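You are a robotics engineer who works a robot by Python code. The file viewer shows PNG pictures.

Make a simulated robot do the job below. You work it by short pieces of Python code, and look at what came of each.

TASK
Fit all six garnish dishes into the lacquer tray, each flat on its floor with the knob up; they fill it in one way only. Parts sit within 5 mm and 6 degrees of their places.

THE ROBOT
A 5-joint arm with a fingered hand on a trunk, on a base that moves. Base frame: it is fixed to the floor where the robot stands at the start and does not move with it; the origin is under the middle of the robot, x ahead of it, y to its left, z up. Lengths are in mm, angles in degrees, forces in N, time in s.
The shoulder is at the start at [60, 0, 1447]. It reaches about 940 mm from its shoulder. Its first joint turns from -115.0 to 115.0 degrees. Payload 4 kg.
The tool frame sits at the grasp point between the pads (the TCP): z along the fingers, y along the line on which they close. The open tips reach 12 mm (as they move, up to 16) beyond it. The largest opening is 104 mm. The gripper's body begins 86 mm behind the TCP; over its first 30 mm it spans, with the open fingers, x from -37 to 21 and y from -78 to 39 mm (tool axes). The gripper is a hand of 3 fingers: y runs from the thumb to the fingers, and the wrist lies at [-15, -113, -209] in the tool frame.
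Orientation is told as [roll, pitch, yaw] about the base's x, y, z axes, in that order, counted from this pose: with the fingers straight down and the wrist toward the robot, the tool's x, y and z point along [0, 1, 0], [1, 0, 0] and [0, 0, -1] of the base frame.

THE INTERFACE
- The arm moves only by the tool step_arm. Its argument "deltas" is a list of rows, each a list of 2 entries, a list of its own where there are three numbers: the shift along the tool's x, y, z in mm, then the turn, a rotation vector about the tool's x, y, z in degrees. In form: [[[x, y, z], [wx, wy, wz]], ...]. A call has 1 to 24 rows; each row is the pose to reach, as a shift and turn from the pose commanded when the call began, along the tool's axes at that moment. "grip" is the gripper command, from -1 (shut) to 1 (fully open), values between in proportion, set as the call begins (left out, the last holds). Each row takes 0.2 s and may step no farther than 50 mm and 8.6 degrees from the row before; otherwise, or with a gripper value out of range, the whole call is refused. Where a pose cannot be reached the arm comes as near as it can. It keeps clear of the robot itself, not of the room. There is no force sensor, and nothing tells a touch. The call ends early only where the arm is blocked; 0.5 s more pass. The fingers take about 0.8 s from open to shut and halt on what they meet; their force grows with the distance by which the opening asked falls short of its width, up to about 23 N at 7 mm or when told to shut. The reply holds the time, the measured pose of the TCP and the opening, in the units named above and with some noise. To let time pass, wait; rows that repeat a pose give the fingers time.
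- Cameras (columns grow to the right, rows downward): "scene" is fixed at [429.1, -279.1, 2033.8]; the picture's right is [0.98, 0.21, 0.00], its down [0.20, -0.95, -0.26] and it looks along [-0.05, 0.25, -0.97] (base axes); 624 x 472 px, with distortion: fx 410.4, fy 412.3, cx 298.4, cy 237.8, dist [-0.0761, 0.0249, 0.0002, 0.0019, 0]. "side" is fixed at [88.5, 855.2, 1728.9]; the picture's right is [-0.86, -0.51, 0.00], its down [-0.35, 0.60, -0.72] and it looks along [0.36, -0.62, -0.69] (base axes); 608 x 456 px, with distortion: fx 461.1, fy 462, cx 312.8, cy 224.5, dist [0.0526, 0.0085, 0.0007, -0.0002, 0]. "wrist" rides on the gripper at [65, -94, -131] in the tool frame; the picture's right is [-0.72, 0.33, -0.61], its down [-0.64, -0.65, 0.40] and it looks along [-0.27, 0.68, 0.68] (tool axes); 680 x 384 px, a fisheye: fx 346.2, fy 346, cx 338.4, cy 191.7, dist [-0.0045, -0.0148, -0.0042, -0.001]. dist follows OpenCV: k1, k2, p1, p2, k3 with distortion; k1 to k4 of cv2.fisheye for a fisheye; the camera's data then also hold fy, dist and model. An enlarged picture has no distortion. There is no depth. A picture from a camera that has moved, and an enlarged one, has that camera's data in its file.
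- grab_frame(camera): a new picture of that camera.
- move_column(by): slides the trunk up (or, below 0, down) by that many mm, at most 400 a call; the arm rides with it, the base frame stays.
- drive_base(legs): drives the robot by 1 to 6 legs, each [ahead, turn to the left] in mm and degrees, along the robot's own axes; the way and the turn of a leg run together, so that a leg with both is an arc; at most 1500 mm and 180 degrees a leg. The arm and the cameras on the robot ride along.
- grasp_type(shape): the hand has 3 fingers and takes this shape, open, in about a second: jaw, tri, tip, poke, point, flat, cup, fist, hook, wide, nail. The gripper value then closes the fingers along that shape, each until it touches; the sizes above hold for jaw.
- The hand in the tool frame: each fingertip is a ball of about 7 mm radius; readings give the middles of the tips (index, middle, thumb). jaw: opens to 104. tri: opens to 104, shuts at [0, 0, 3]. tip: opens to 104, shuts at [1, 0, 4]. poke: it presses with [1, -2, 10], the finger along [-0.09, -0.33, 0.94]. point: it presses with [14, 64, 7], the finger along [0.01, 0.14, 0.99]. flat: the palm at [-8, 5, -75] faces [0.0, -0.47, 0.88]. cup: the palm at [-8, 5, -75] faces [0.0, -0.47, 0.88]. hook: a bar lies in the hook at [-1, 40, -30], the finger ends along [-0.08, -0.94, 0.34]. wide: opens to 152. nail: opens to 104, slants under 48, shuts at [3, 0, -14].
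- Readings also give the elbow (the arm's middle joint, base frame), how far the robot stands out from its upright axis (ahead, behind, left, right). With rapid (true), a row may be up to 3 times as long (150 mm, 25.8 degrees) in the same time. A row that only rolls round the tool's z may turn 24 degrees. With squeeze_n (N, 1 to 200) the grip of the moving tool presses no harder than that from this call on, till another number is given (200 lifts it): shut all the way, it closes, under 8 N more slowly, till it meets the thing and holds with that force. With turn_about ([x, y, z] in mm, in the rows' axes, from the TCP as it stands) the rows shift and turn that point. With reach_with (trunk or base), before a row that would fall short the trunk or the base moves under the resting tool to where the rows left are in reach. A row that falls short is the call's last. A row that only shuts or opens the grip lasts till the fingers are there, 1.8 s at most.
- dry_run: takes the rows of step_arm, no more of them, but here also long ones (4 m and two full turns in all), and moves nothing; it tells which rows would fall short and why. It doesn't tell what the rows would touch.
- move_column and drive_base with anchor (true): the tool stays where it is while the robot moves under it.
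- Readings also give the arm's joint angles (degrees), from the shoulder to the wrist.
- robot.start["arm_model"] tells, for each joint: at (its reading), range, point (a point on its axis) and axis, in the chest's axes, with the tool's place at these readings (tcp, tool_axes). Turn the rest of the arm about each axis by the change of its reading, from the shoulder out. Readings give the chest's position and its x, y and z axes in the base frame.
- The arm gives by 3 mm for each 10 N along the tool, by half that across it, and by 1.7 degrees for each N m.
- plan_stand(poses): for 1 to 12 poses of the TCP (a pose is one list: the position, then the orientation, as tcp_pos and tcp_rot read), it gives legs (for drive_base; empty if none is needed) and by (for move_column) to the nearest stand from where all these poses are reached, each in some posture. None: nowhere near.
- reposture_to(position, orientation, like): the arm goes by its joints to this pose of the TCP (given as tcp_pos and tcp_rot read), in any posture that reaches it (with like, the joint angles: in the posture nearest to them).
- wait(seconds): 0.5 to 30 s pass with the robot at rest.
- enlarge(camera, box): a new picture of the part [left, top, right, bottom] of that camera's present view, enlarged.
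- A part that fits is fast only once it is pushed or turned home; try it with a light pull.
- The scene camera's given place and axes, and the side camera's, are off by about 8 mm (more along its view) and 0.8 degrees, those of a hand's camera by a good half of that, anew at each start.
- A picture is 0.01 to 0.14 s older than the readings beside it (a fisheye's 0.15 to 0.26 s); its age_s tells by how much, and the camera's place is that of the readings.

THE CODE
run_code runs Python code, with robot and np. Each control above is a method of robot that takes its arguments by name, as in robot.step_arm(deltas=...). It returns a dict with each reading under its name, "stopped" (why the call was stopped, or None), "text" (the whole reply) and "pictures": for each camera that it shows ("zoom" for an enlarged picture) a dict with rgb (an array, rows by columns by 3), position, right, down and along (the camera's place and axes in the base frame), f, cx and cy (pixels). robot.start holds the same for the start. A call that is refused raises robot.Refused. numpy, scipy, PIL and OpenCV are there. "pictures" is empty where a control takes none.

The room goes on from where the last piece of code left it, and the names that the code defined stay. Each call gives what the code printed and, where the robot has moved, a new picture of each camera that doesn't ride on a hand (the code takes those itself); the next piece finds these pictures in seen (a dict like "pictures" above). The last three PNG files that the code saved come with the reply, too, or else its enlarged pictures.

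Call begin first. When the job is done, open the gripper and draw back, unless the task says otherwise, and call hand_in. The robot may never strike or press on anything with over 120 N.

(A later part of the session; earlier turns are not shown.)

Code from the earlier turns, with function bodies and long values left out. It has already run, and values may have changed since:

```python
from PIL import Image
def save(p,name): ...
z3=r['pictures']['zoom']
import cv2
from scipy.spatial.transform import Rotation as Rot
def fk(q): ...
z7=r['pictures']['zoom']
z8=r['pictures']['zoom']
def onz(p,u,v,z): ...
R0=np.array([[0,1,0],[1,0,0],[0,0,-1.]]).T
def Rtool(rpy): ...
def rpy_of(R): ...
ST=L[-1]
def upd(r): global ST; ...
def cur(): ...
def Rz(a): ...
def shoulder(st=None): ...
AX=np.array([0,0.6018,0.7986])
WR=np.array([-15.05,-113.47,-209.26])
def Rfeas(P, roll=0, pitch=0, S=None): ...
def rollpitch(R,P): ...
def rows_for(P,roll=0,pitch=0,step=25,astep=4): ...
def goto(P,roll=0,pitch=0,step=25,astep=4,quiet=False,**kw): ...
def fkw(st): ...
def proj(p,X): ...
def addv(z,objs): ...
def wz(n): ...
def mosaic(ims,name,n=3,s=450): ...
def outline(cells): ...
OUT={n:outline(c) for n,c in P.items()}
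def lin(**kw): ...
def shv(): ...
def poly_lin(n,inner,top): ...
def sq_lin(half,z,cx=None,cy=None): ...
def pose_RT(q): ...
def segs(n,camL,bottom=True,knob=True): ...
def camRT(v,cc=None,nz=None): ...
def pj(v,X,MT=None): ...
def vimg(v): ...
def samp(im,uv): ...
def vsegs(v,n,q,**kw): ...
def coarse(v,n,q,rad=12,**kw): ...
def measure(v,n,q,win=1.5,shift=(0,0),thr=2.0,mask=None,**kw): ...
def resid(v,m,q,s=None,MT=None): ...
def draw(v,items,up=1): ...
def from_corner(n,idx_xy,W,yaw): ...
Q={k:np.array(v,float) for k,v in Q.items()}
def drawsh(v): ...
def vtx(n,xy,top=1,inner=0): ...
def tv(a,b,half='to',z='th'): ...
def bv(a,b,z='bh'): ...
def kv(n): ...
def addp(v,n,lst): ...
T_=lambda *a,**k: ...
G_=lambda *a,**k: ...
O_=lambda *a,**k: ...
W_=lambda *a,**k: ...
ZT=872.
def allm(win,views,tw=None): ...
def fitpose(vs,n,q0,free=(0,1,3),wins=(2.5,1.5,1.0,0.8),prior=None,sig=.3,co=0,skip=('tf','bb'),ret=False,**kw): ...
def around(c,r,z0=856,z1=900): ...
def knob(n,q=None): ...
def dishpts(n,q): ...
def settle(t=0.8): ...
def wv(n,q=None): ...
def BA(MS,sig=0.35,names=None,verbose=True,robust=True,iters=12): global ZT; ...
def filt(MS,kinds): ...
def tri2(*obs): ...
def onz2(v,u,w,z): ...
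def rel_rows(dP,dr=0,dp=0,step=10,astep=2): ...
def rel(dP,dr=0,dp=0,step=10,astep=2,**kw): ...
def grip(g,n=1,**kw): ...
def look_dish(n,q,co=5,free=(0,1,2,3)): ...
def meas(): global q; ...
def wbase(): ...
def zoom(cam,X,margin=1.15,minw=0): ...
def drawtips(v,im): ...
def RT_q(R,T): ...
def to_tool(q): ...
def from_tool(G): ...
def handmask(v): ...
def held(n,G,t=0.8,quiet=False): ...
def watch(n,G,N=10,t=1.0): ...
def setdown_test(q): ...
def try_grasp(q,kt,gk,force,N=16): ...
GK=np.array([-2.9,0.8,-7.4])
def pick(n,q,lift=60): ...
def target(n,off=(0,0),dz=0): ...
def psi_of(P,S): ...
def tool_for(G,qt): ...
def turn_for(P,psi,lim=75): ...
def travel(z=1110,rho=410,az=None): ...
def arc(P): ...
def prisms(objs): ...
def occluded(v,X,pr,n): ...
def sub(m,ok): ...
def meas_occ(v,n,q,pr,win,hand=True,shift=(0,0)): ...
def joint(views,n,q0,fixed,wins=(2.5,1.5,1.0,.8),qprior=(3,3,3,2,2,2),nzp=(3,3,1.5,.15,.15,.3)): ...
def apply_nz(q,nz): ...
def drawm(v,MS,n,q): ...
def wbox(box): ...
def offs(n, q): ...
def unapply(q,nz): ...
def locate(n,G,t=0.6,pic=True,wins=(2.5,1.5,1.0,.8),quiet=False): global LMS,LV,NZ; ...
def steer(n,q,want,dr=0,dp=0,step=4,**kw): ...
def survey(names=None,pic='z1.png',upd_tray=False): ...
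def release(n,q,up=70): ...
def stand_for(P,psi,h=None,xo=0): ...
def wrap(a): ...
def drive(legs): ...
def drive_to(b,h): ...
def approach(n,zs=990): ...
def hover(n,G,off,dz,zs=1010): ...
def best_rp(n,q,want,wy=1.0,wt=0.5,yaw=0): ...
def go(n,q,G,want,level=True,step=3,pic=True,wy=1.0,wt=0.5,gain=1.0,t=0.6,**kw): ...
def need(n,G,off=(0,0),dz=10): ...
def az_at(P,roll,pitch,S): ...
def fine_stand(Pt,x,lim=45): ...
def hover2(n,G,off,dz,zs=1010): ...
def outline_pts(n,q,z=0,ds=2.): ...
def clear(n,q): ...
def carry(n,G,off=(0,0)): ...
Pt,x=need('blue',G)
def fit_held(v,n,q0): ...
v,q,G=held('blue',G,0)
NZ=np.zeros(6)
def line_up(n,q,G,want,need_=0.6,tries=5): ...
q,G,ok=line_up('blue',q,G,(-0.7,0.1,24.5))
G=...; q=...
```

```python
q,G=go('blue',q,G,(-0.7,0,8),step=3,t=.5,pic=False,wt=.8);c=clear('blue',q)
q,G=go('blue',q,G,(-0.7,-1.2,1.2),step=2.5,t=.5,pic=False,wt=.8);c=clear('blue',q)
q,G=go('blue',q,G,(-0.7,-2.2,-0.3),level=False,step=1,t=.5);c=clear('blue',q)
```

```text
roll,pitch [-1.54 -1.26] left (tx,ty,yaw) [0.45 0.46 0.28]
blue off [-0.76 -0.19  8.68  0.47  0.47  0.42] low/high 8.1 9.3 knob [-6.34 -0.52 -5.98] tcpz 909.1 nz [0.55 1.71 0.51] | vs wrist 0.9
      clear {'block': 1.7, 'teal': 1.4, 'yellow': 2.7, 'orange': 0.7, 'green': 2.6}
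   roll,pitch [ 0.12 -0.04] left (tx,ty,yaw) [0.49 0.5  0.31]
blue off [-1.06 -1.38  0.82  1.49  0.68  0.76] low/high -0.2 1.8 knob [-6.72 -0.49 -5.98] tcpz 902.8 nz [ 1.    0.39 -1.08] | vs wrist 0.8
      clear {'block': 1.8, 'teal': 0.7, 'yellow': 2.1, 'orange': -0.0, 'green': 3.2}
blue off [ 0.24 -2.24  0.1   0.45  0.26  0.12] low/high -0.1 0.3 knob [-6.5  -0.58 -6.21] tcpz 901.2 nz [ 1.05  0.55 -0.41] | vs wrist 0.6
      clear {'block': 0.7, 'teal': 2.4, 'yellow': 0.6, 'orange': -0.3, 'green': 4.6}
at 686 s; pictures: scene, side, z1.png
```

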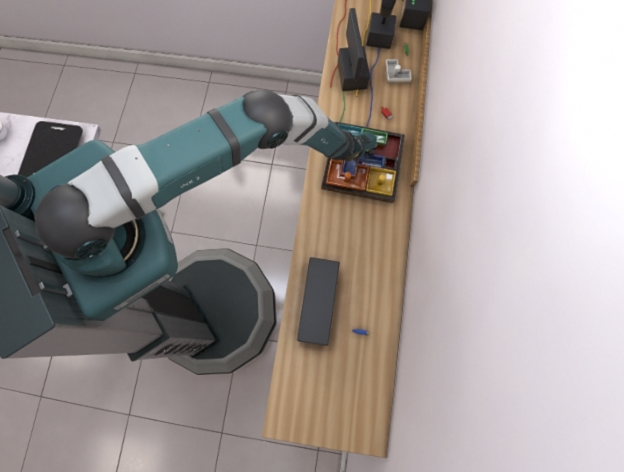

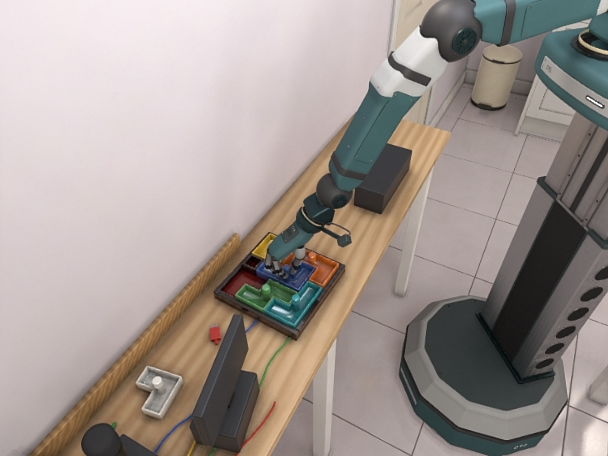

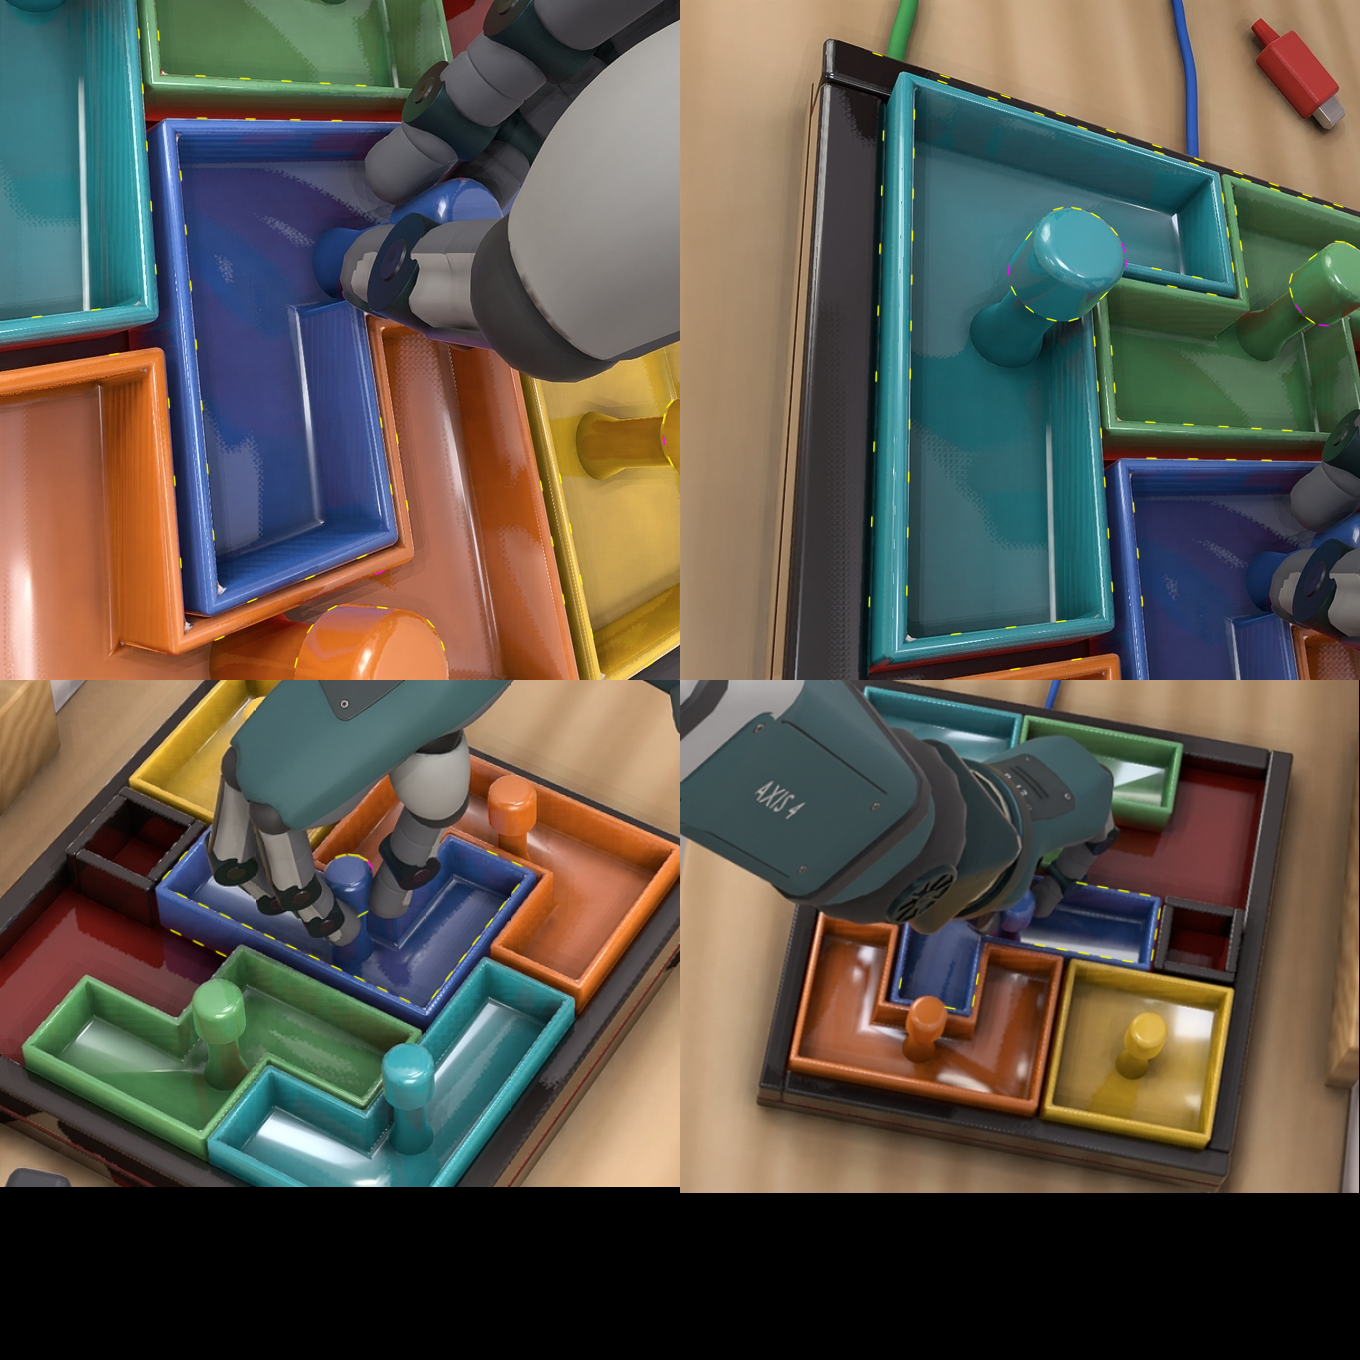

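```python
release('blue',q)
travel(z=1080,az=5);settle()
survey(pic='z2.png')
arc([480,60,1000]);settle()
p,R=cur()
pts=[p+R@np.array(t) for t in [(0,60,20),(0,-180,-260),(90,-94,-131),(-50,0,-100),(0,-180,-120),(0,60,-120)]]
hv=[zoom(c,pts,1.1,80) for c in('side','scene')]
def drawhand(v):
    im=v['rgb'].copy();p=np.array(v['st']['tcp_pos']);R=Rtool(v['st']['tcp_rot']);M,o=camRT(v)
    for t,r_ in [(WR,45),(WR+AX*70,40),(WR+AX*100,40),((65,-94,-131),22),((0,0,0),3)]:
        X=p+R@np.array(t);u=pj(v,X)[0];k=v['f']/((X-o)@M[:,2]);cv2.circle(im,tuple(int(x) for x in u),int(r_*k),(255,255,0),1,cv2.LINE_AA)
    return im
mosaic([drawhand(v) for v in hv],'z1.png',2,900)
```

```text
at [ 464.  -141.2 1080.6] err [ 2.8 -1.8  0.6] rot [-0.2, 0.1, 2.8] want [0.  0.  2.9] q [42.5, 48.1, 134.6, -39.7, -0.4] w 30.1
tray moved [-0.03 -0.09 -0.02] 137/142
teal off [-1.36  1.28  0.17 -0.05  0.16  0.31] low/high -0.1 0.4 83/91
yellow off [ 1.09 -1.43 -0.03 -0.    0.16  0.05] low/high -0.2 0.1 79/82
orange off [-0.79 -1.49  0.01  0.    0.1   0.04] low/high -0.1 0.1 95/98
green off [-1.86  1.49 -0.03  0.08  0.21  0.1 ] low/high -0.2 0.1 83/86
blue off [ 0.25 -2.22  0.11  0.39  0.22  0.14] low/high -0.1 0.3 86/90
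at [ 478.4   58.5 1000.2] err [-1.6 -1.5  0.2] rot [-0.1, 0.1, 27.0] want [ 0.   0.  27.1] q [18.0, 63.8, 114.1, -34.8, 0.0] w 30.1
at 700 s; pictures: scene, side, z2.png, z1.png
```

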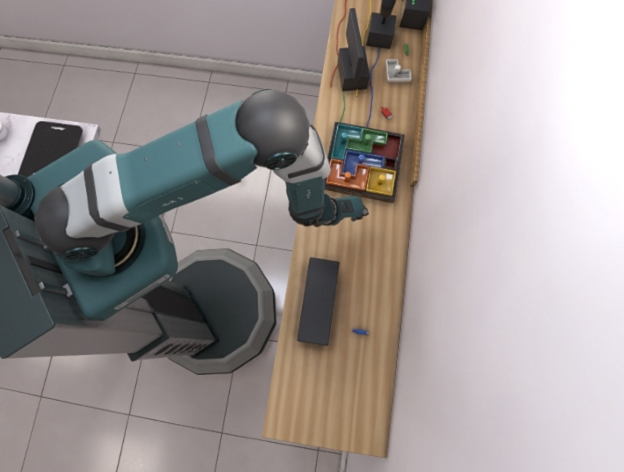

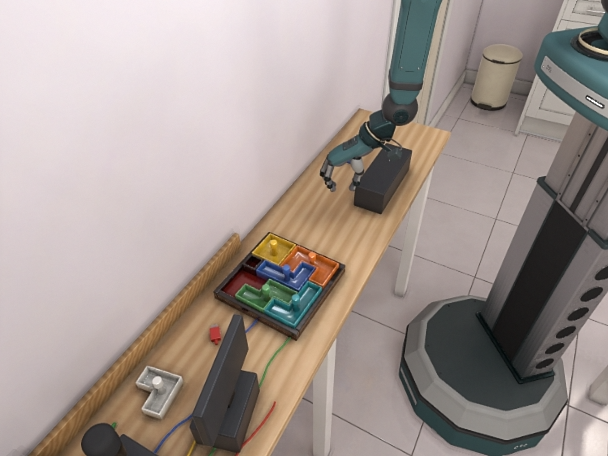

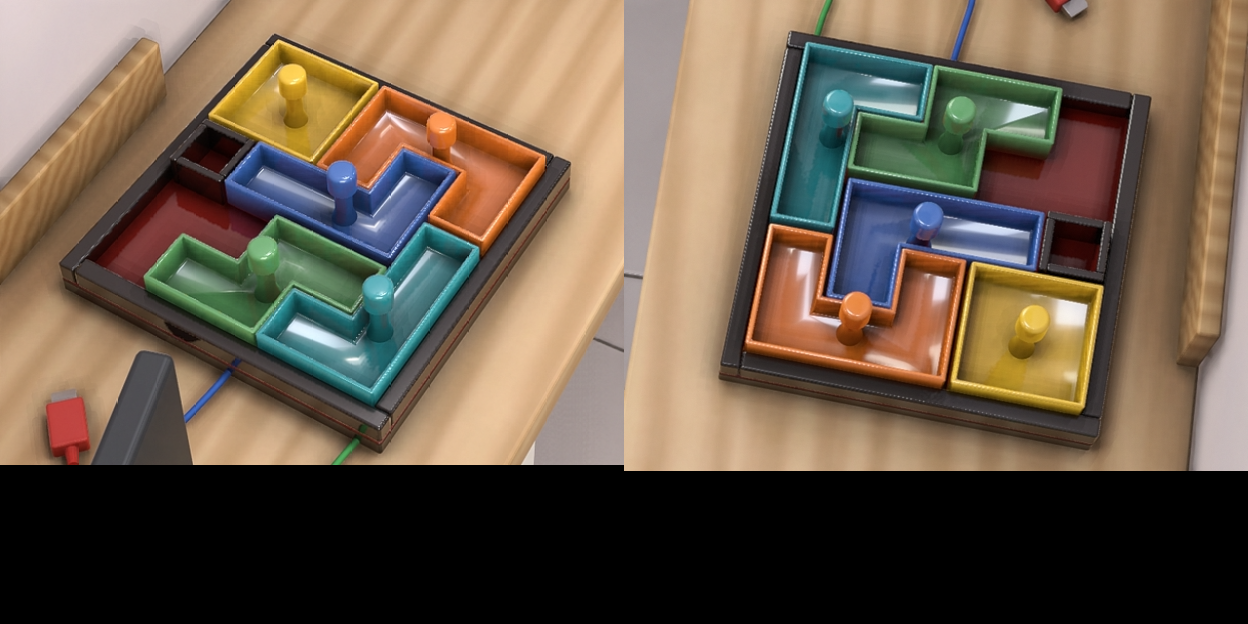

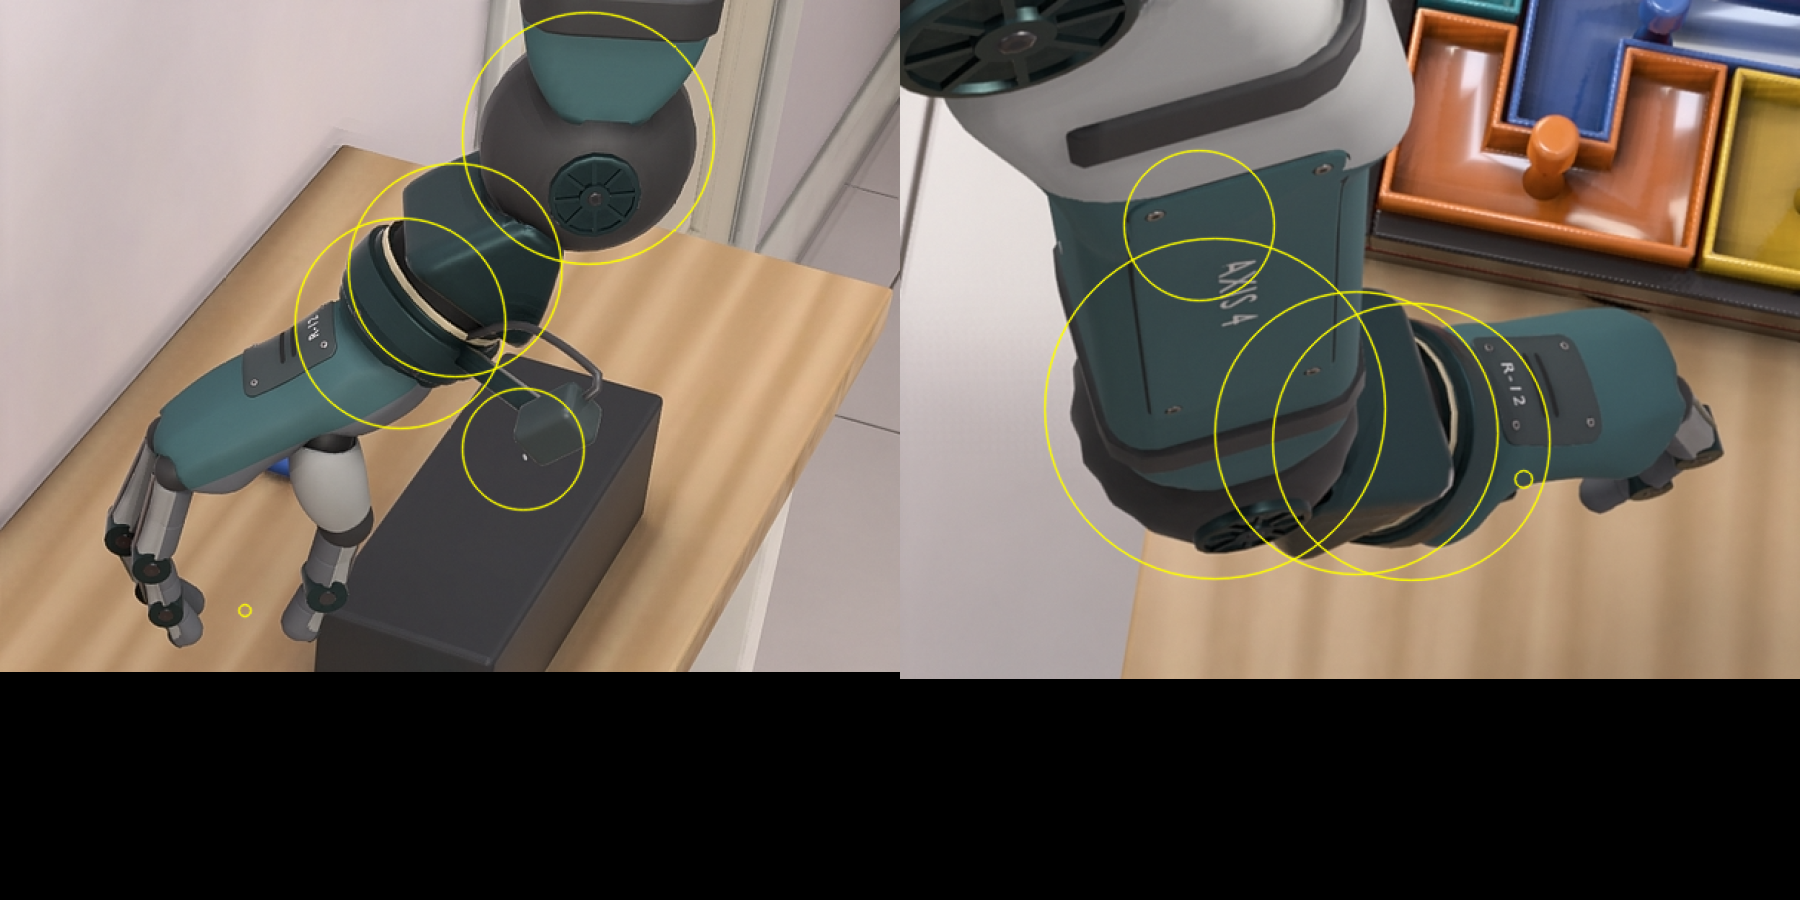

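```python
mb=tri2((z7,352,165),(z8,148,384));print('mic base corner',mb)
for z in (915,922,930): print(onz2(z7,301,117,z))
for z in (1020,1040,1060,1080): print(z,onz2(z8,88,395,z),onz2(z8,38,400,z))
print('mon corners',tri2((z7,191,277),(z8,449,60)),tri2((z7,213,275),(z8,474,64)),tri2((z7,213,275),(z8,449,60)),tri2((z7,191,277),(z8,474,64)),tri2((z7,173,45),(z8,338,337)),tri2((z7,150,46),(z8,358,349)))
print('wall',onz2(z7,532,5,900),onz2(z7,490,470,900),'strip',onz2(z7,458,470,ZT))
A_=np.array([443.8,520.6]);B_=np.array([390,690.]);u_=(B_-A_)/np.linalg.norm(B_-A_);n_=np.array([u_[1],-u_[0]])
def dist_mon(X):
    l=np.array([(X[:2]-(A_+B_)/2)@u_,(X[:2]-A_)@n_,X[2]-955]);d=np.abs(l)-[94,11,99];return np.linalg.norm(np.maximum(d,0))+min(d.max(),0)
MIC=np.array([497,775.])
def dist_mic(X):
    d=np.array([np.hypot(*(X[:2]-MIC))-23,X[2]-1050]);return np.linalg.norm(np.maximum(d,0))+min(d.max(),0)
def body(P,R,psi):
    S=[(P+R@(WR+AX*t),r) for t,r in [(0,40),(35,38),(70,38),(100,34)]]+[(P+R@np.array([69,-104,-141]),25),(P+R@np.array([45,-105,-165]),12)]
    u=np.array([np.cos(np.radians(psi)),np.sin(np.radians(psi)),0]);w=P+R@WR
    S+=[(w+t*(np.array([0,0,.97])-.25*u),38+t*.1) for t in (40,80,120)]
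    return S
K=knob('white');print(K)
for pitch in (0,-4,-8):
    for psi in (-10,-5,0,5,10,15,20,30):
        R=Rz(psi)@Rot.from_euler('y',-pitch,degrees=True).as_matrix()@R0;Pp=K-R@GK
        S=body(Pp,R,psi);print(pitch,psi,'mon',[round(dist_mon(x)-r) for x,r in S],'mic',round(min(dist_mic(x)-r for x,r in S)))
```

```text
mic base corner [536.9 740.3 920. ]
[496.2 780.4 915. ]
[495.8 773.8 922. ]
[495.3 766.2 930. ]
1020 [ 503.7  774.4 1020. ] [ 524.5  789.6 1020. ]
1040 [ 492.1  776.7 1040. ] [ 512.3  791.5 1040. ]
1060 [ 480.5  779.1 1060. ] [ 500.2  793.4 1060. ]
1080 [ 468.9  781.4 1080. ] [ 488.   795.3 1080. ]
mon corners [ 443.8  522.  1052.7] [ 444.3  518.8 1051.5] [ 451.2  522.9 1051.8] [ 436.9  517.9 1052.2] [ 396.8  691.2 1051.1] [ 383.1  690.  1049.3]
wall [654. 929. 900.] [671.3 525.6 900. ] strip [658.4 554.6 852.5]
[568.87 635.75 895.21]
0 -10 mon [16, 19, 35, 55, 59, 60, 44, 76, 110] mic 6
0 -5 mon [14, 16, 34, 54, 49, 52, 43, 76, 110] mic 16
0 0 mon [13, 15, 33, 54, 40, 45, 43, 75, 109] mic 27
0 5 mon [12, 14, 32, 54, 31, 38, 42, 75, 109] mic 38
0 10 mon [11, 13, 32, 54, 24, 33, 42, 75, 109] mic 49
0 15 mon [12, 14, 32, 54, 17, 28, 42, 75, 109] mic 60
0 20 mon [12, 15, 33, 56, 10, 23, 42, 75, 109] mic 71
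0 30 mon [15, 19, 37, 59, 0, 17, 43, 76, 110] mic 93
-4 -10 mon [30, 31, 45, 63, 67, 70, 56, 86, 118] mic 5
-4 -5 mon [28, 29, 43, 62, 58, 62, 55, 85, 118] mic 14
-4 0 mon [27, 28, 42, 62, 49, 56, 54, 85, 118] mic 23
-4 5 mon [26, 27, 42, 62, 41, 50, 53, 84, 118] mic 33
-4 10 mon [26, 27, 42, 62, 33, 44, 53, 84, 117] mic 44
-4 15 mon [26, 27, 43, 63, 26, 39, 53, 84, 117] mic 54
-4 20 mon [27, 28, 44, 64, 20, 35, 54, 84, 118] mic 64
-4 30 mon [30, 32, 47, 67, 10, 29, 55, 85, 118] mic 85
-8 -10 mon [44, 43, 54, 71, 76, 81, 68, 96, 127] mic 6
-8 -5 mon [43, 42, 53, 71, 67, 74, 66, 95, 126] mic 13
-8 0 mon [42, 41, 53, 71, 59, 68, 66, 94, 126] mic 21
-8 5 mon [41, 41, 53, 71, 51, 62, 65, 94, 126] mic 29
-8 10 mon [41, 41, 53, 71, 43, 56, 65, 94, 126] mic 39
-8 15 mon [41, 41, 53, 72, 36, 52, 65, 94, 126] mic 48
-8 20 mon [42, 42, 54, 73, 30, 48, 65, 94, 126] mic 58
-8 30 mon [45, 45, 58, 76, 19, 41, 67, 95, 127] mic 77
at 700 s; pictures: none, as the robot has not moved
```

```python
grip(-0.3)
b,h,rho=stand_for(knob('white'),5.5);print(b,h,rho)
travel(z=1130,rho=420,az=ST['robot x, y, heading'][2]-88)
drive_to(b,h)
K=knob('white');print(psi_of(K,shoulder()))
S=shoulder();arc([*(S+420*np.array([1,0.05])),1130])
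goto([K[0],K[1],1130],pitch=-4);goto([K[0],K[1],1000],pitch=-4,step=15)
v,q,kt=look_dish('white',Q['white'],co=6)
p,R=cur();print([round(dist_mon(x)-r) for x,r in body(p,R,5)],[round(dist_mic(x)-r) for x,r in body(p,R,5)])
Image.fromarray(draw(v,[('white',q)])).save('z1.png')
save(robot.grab_frame(camera='wrist')['pictures']['wrist'],'z2.png')
```

```text
[-28.16 563.14] 5.5 541.2345479834778
at [ 361.4 -461.3 1128.9] err [ 1.  -0.3 -1.1] rot [-0.3, 0.5, -45.0] want [  0.   0. -45.] q [90.1, 38.4, 136.5, -31.4, -0.3] w 34.7
base [8.7, -214.8, 92.6] clock 711.0 
base [-27.6, 561.5, 93.1] clock 715.3 
base [-26.6, 561.5, 5.8] clock 719.2 
5.656267563996459
at [ 452.9  587.3 1128.4] err [-0.2 -1.3 -1.6] rot [-0.3, 0.2, 1.0] want [0.  0.  0.8] q [5.1, 38.7, 136.8, -32.2, -0.6] w 34.7
at [ 568.4  635.7 1129.4] err [-0.5 -0.1 -0.6] rot [0.1, 3.9, 5.5] want [0.  4.  5.7] q [0.0, 45.4, 111.8, -10.3, 0.2] w 34.7
at [ 569.7  636.6 1000.7] err [0.8 0.8 0.7] rot [0.0, 3.9, 5.6] want [0.  4.  5.7] q [0.0, 65.4, 101.5, -20.0, 0.2] w 34.7
white pose [559.34 621.32 852.36  11.6    0.     0.  ] {'n': 38, 'inl': 37, 'med': 0.02, 'sd': [0.18, 0.14, 0.5, 0.16]} knob in tool [ -2.12   5.33 105.5 ]
[129, 110, 95, 92, 91, 122, 163, 196, 230] [179, 157, 137, 127, 91, 136, 210, 240, 271]
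at 732 s; pictures: scene, side, z1.png, z2.png
```

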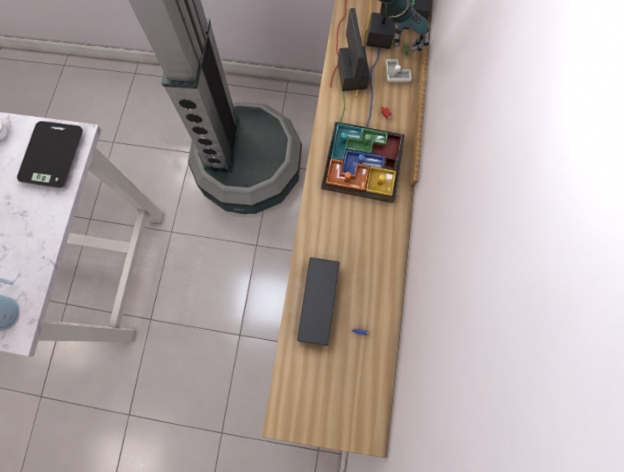

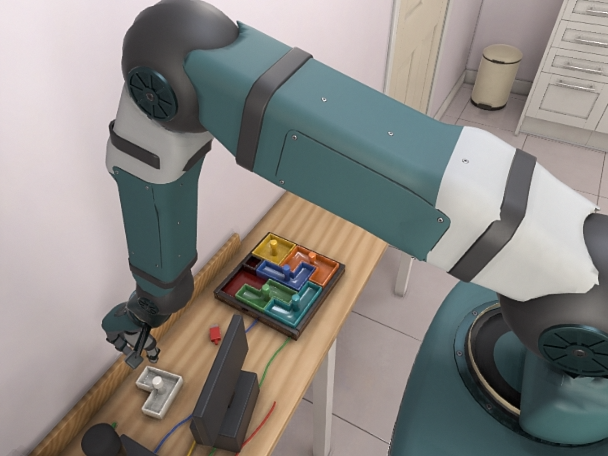

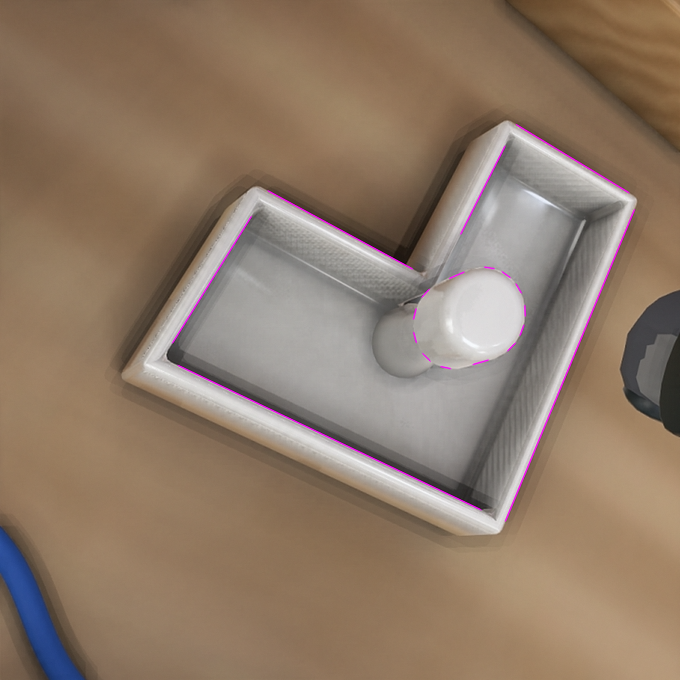

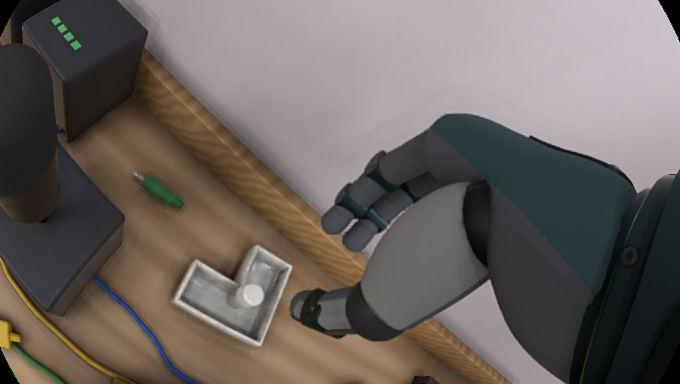

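```python
goto([K[0],K[1],K[2]+45],pitch=-4,step=12)
v,q,kt=look_dish('white',q,co=4)
s_=zoom('side',[[400,520,1060],[390,700,1060],[600,640,860],[500,780,1040],[460,620,1180]],1.1);save(s_,'z1.png')
s2=zoom('scene',[[400,520,1060],[390,700,1060],[640,640,860],[500,780,1040]],1.1);save(s2,'z2.png')
p,R=cur();print([round(dist_mon(x)-r) for x,r in body(p,R,5)],[round(dist_mic(x)-r) for x,r in body(p,R,5)])
```

```text
at [567.7 636.  940.7] err [-1.2  0.2  0.5] rot [-0.3, 4.1, 6.0] want [0.  4.  5.7] q [0.1, 75.0, 94.2, -22.1, -0.3] w 34.7
white pose [558.57 620.96 852.82  11.84   0.     0.  ] {'n': 40, 'inl': 39, 'med': 0.03, 'sd': [0.19, 0.14, 0.4, 0.16]} knob in tool [-1.55  2.85 45.08]
[72, 58, 54, 64, 48, 72, 104, 137, 170] [138, 121, 107, 105, 48, 92, 164, 191, 221]
at 734 s; pictures: scene, side, z1.png, z2.png
```

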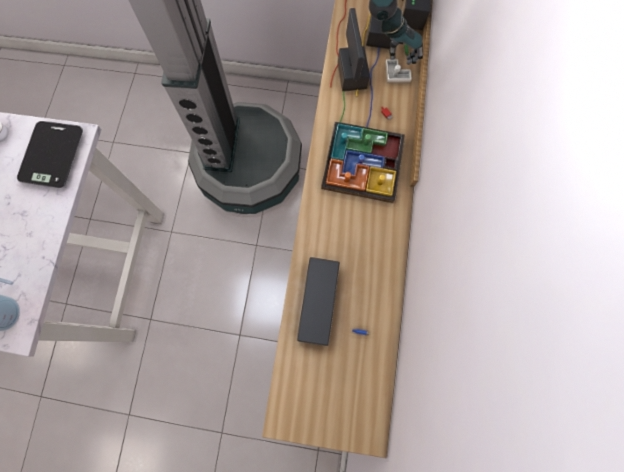

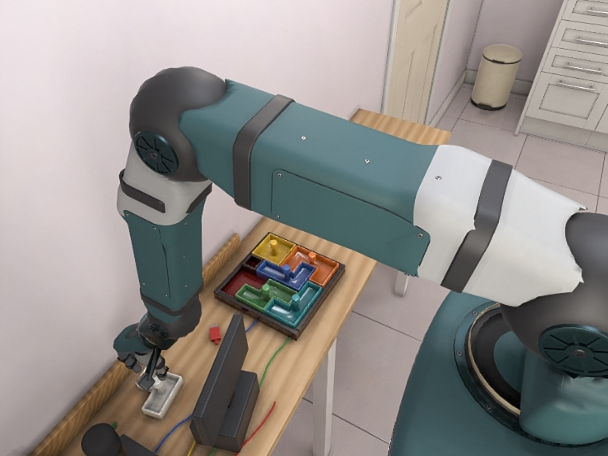

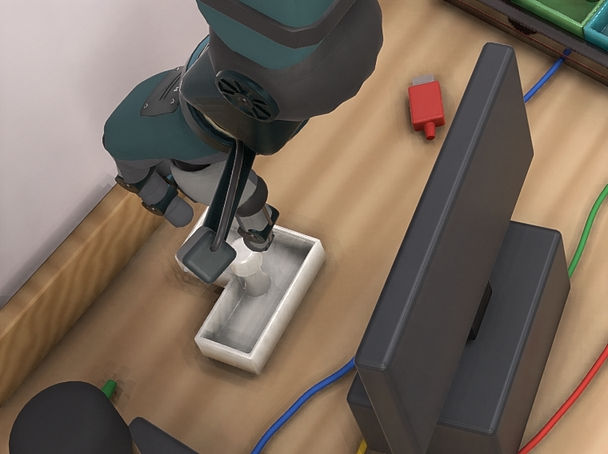

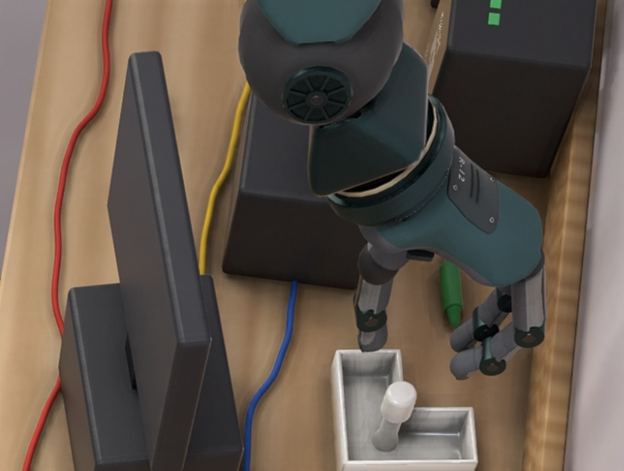

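```python
GK0=GK.copy();GK=np.array([-2.9,0.1,-7.0])
v,q,G=pick('white',q,lift=110);GK=GK0
Image.fromarray(draw(v,[('white',q)])).save('z1.png')
travel(z=1130,rho=420,az=-35)
v,q,G=held('white',G,.5)
LP=np.array([590,-110.]);b,h,rho=stand_for(LP,38.5);print(b,h,rho)
```

```text
white pose [558.54 620.93 852.87  11.83   0.     0.  ] {'n': 40, 'inl': 40, 'med': 0.03, 'sd': [0.19, 0.14, 0.4, 0.16]} knob in tool [-1.58  2.81 45.04]
white pose [559.56 621.79 852.56  11.83   0.     0.  ] {'n': 35, 'inl': 34, 'med': 0.03, 'sd': [0.21, 0.15, 0.37, 0.17]} knob in tool [-1.79  2.22 12.6 ]
white pose [559.79 620.99 851.23  11.84   0.     0.  ] {'n': 41, 'inl': 38, 'med': 0.04, 'sd': [0.18, 0.15, 0.32, 0.16]} knob in tool [-3.09  0.1  -7.06]
9.0 [[5.0, 9.6, 3.9], [-11.1, 13.4, 4.1], [0.9, -12.9, 3.3]]
white [559.99 620.6  851.16  10.76  -0.17  -0.17] change [ 0.2  -0.39 -0.08 -1.09 -0.17 -0.17] 20 / 20 0.01 knob [-3.57  0.26 -7.1 ] w 9.0
white [561.48 621.2  962.53  10.26  -0.11  -0.4 ] change [ 0.06 -0.09 -0.44 -0.49  0.06 -0.33] 21 / 21 0.1 knob [-3.82  0.2  -6.72] w 10.3
at [ 375.4  326.4 1130.7] err [-1.7 -0.3  0.7] rot [0.0, 0.1, -37.4] want [  0.    0.  -37.1] q [43.1, 38.2, 137.1, -32.1, 0.0] w 10.2
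white [ 359.83  319.74 1093.98  -33.75    0.52   -2.5 ] change [-1.    1.24  0.47 -0.71  0.73  1.9 ] 21 / 21 0.05 knob [-3.98  0.26 -7.05] w 10.2
[  28.78 -575.64] 38.5 669.0834766665839
at 752 s; pictures: scene, side, z1.png
```

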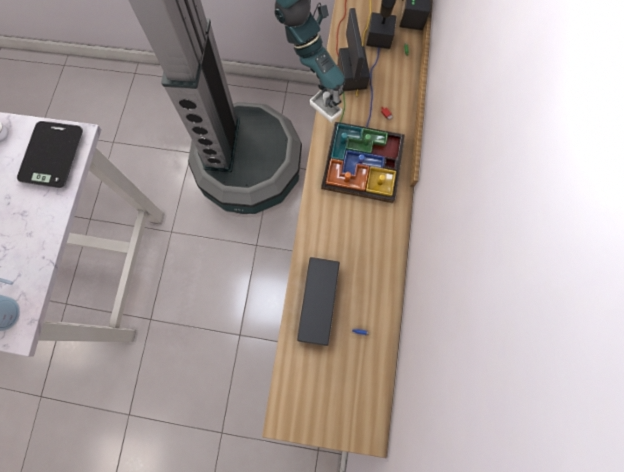

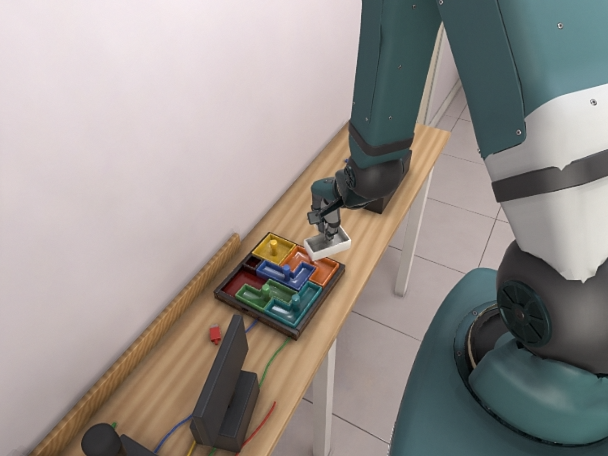

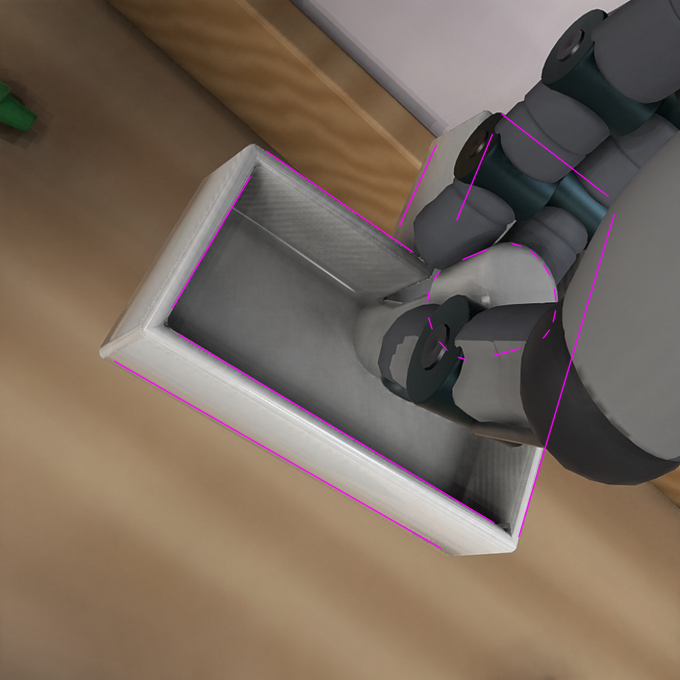

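```python
print('pen',onz2(z3,402,78,856))
LP=np.array([595,-135.]);b,h,rho=stand_for(LP,38.4);print(b,h,rho)
travel(z=1130,rho=420,az=ST['robot x, y, heading'][2]-88)
drive_to(b,h)
v,q,G=held('white',G,.5)
arc([LP[0],LP[1],1010]);goto([LP[0],LP[1],ZT+36+18],step=15)
def locate_free(n,G,t=.5):
    v,qr,G=held(n,G,t,quiet=True);X=dishpts(n,qr);views=[v]+[zoom(c,X,1.3,80) for c in('side','scene')]
    global NZ;NZ=np.zeros(6)
    q,nz,sd,rep,MS=joint(views,n,qr,[],wins=(4,3,2,1.2,.8));NZ=nz
    zs=dishpts(n,q)[:len(OUT[n][0]),2]-ZT;print(q,'low/high',zs.min().round(1),zs.max().round(1),nz,rep)
    mosaic([drawm(w,MS,n,q) for w in views],'z1.png',3,620);return q,to_tool(unapply(q,nz)),zs
q,G,zs=locate_free('white',G)
```

```text
pen [ 588.4 -216.1  856. ]
[  30.1  -601.94] 38.4 672.7498307594212
at [  88.6  151.9 1132.5] err [-1.5  0.5  2.5] rot [-0.1, 0.0, -84.2] want [  0.    0.  -84.3] q [90.1, 37.7, 137.1, -32.0, -0.3] w 10.2
base [-30.0, 561.3, 93.5] clock 760.1 
base [43.4, -605.3, 93.6] clock 766.0 
base [47.0, -603.0, 38.0] clock 768.8 
white [ 349.1  -891.91 1096.54  -48.12    0.31   -2.19] change [ 0.1  -0.43 -0.14  0.12 -0.1   0.51] 21 / 21 0.02 knob [-4.05  1.01 -6.81] w 8.7
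at [ 595.4 -133.7 1008.2] err [ 0.4  1.3 -1.8] rot [0.0, 0.4, 39.8] want [ 0.   0.  39.4] q [-1.7, 73.9, 75.3, -5.8, -0.2] w 8.8
at [ 597.3 -133.1  905.8] err [ 2.3  1.9 -0.7] rot [0.1, -0.1, 39.7] want [ 0.   0.  39.4] q [-1.6, 90.7, 59.4, -7.2, -0.1] w 8.8
[ 600.46 -153.5   871.23   43.12   -1.13    2.55] low/high 15.7 20.0 [ 0.18 -0.65  0.96 -0.04  0.04  0.03] wr/wh 19/19 si/wh 33/35 sc/wh 4/4
at 780 s; pictures: scene, side, z1.png
```

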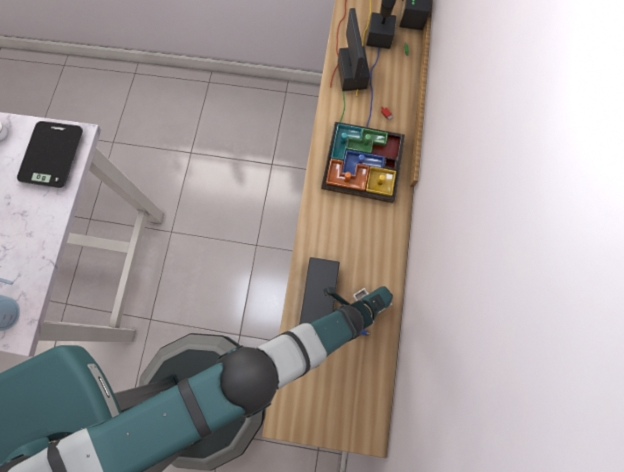

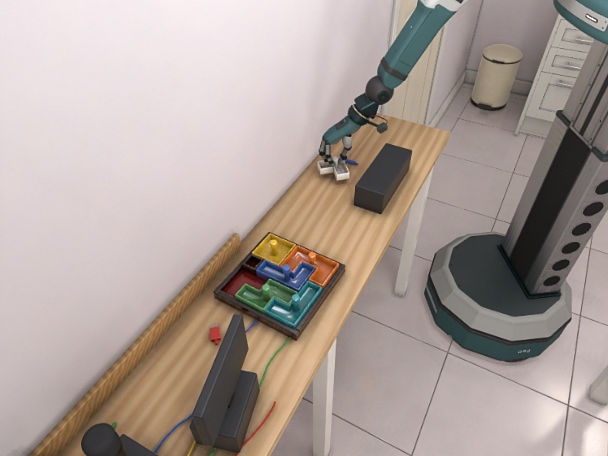

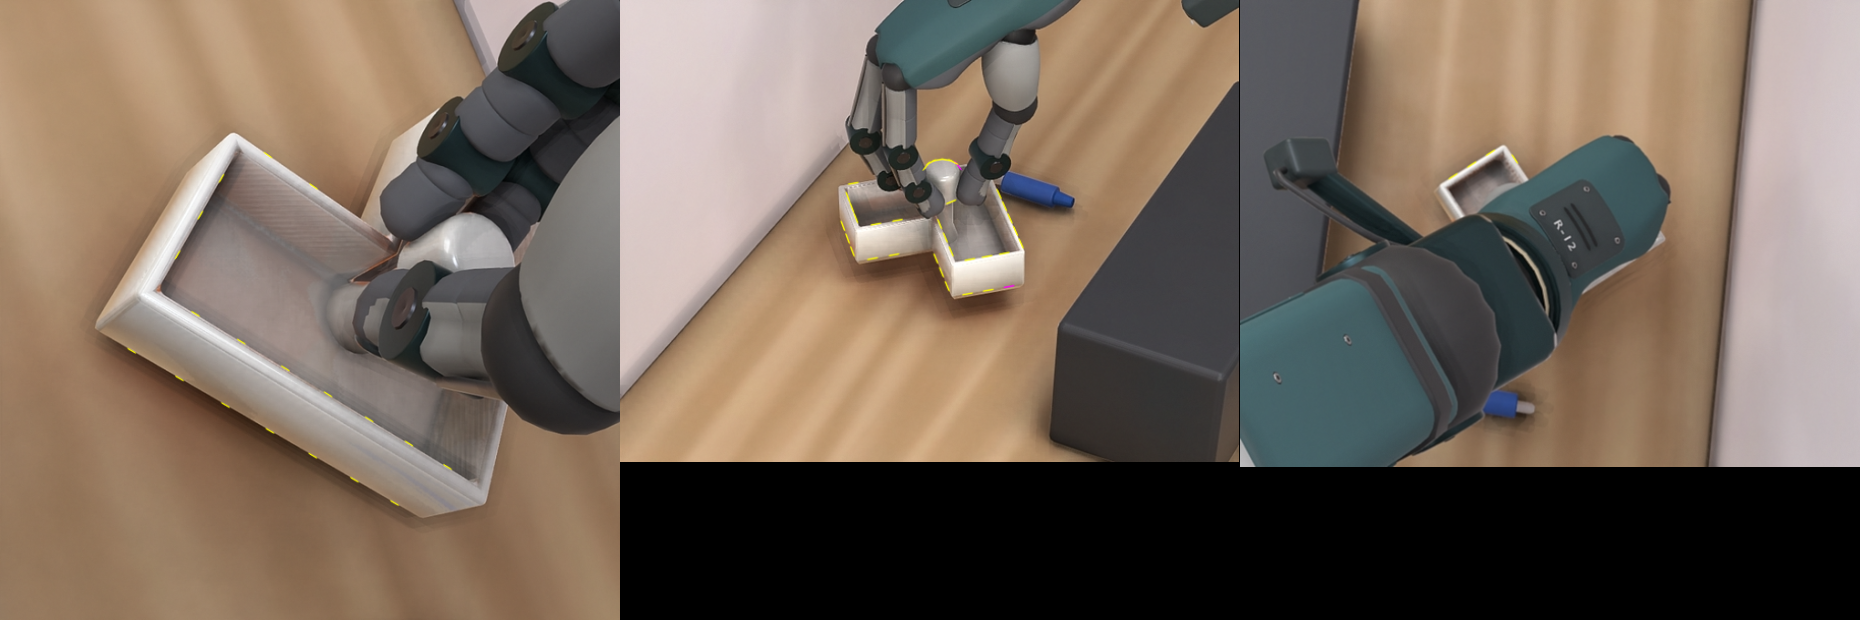

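```python
rel([0,0,-13],dp=2.4,step=4);q,G,zs=locate_free('white',G)
rel([0,0,-zs.mean()-.2],step=1.5);q,G,zs=locate_free('white',G)
grip(-0.3,n=2);settle(.5);rel([0,0,15],step=5);rel([0,0,45],step=15)
q0=q.copy();q0[2]=ZT;q0[4:]=0
v,q,kt=look_dish('white',q0);Q['white']=q.copy();Q['white'][2]=ZT
Kw=knob('white');Tw=knob('white',target('white'));D=target('white')[3]-q[3];print(Kw,Tw,D)
for h in (10,30):
  for yb in range(-150,250,50):
    S=np.array([-.05*yb,yb])+60*np.array([np.cos(np.radians(h)),np.sin(np.radians(h))]);print(h,yb,round(psi_of(Kw,S),1),round(psi_of(Tw,S),1),round(psi_of(Tw,S)-psi_of(Kw,S),1))
```

```text
[ 601.65 -152.29  857.46   42.87   -1.11    0.19] low/high 3.7 5.4 [-0.07  0.46 -0.41 -0.03  0.04 -0.03] wr/wh 20/20 si/wh 34/38 sc/wh 4/4
[ 599.65 -152.43  853.     39.33   -0.26    0.07] low/high 0.2 0.6 [-0.11 -1.44  0.06 -0.03  0.04  0.02] wr/wh 20/20 si/wh 29/32 sc/wh 4/4
white pose [ 598.96 -152.28  852.62   39.39    0.      0.  ] {'n': 45, 'inl': 44, 'med': 0.03, 'sd': [0.22, 0.07, 0.36, 0.14]} knob in tool [-4.87  0.5  53.44]
[ 600.59 -136.52  895.21] [581.24 347.29 907.31] 50.317824566874314
10 -150 -1.3 42.2 43.5
10 -100 -6.6 38.9 45.5
10 -50 -11.8 35.3 47.1
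10 0 -16.7 31.4 48.2
10 50 -21.4 27.2 48.6
10 100 -25.8 22.7 48.5
10 150 -29.8 17.9 47.7
10 200 -33.5 12.9 46.4
30 -150 -3.3 40.6 44.0
30 -100 -8.6 37.2 45.8
30 -50 -13.6 33.5 47.1
30 0 -18.4 29.5 47.9
30 50 -22.9 25.2 48.1
30 100 -27.1 20.6 47.7
30 150 -31.0 15.8 46.8
30 200 -34.6 10.7 45.3
at 789 s; pictures: scene, side, z1.png
```

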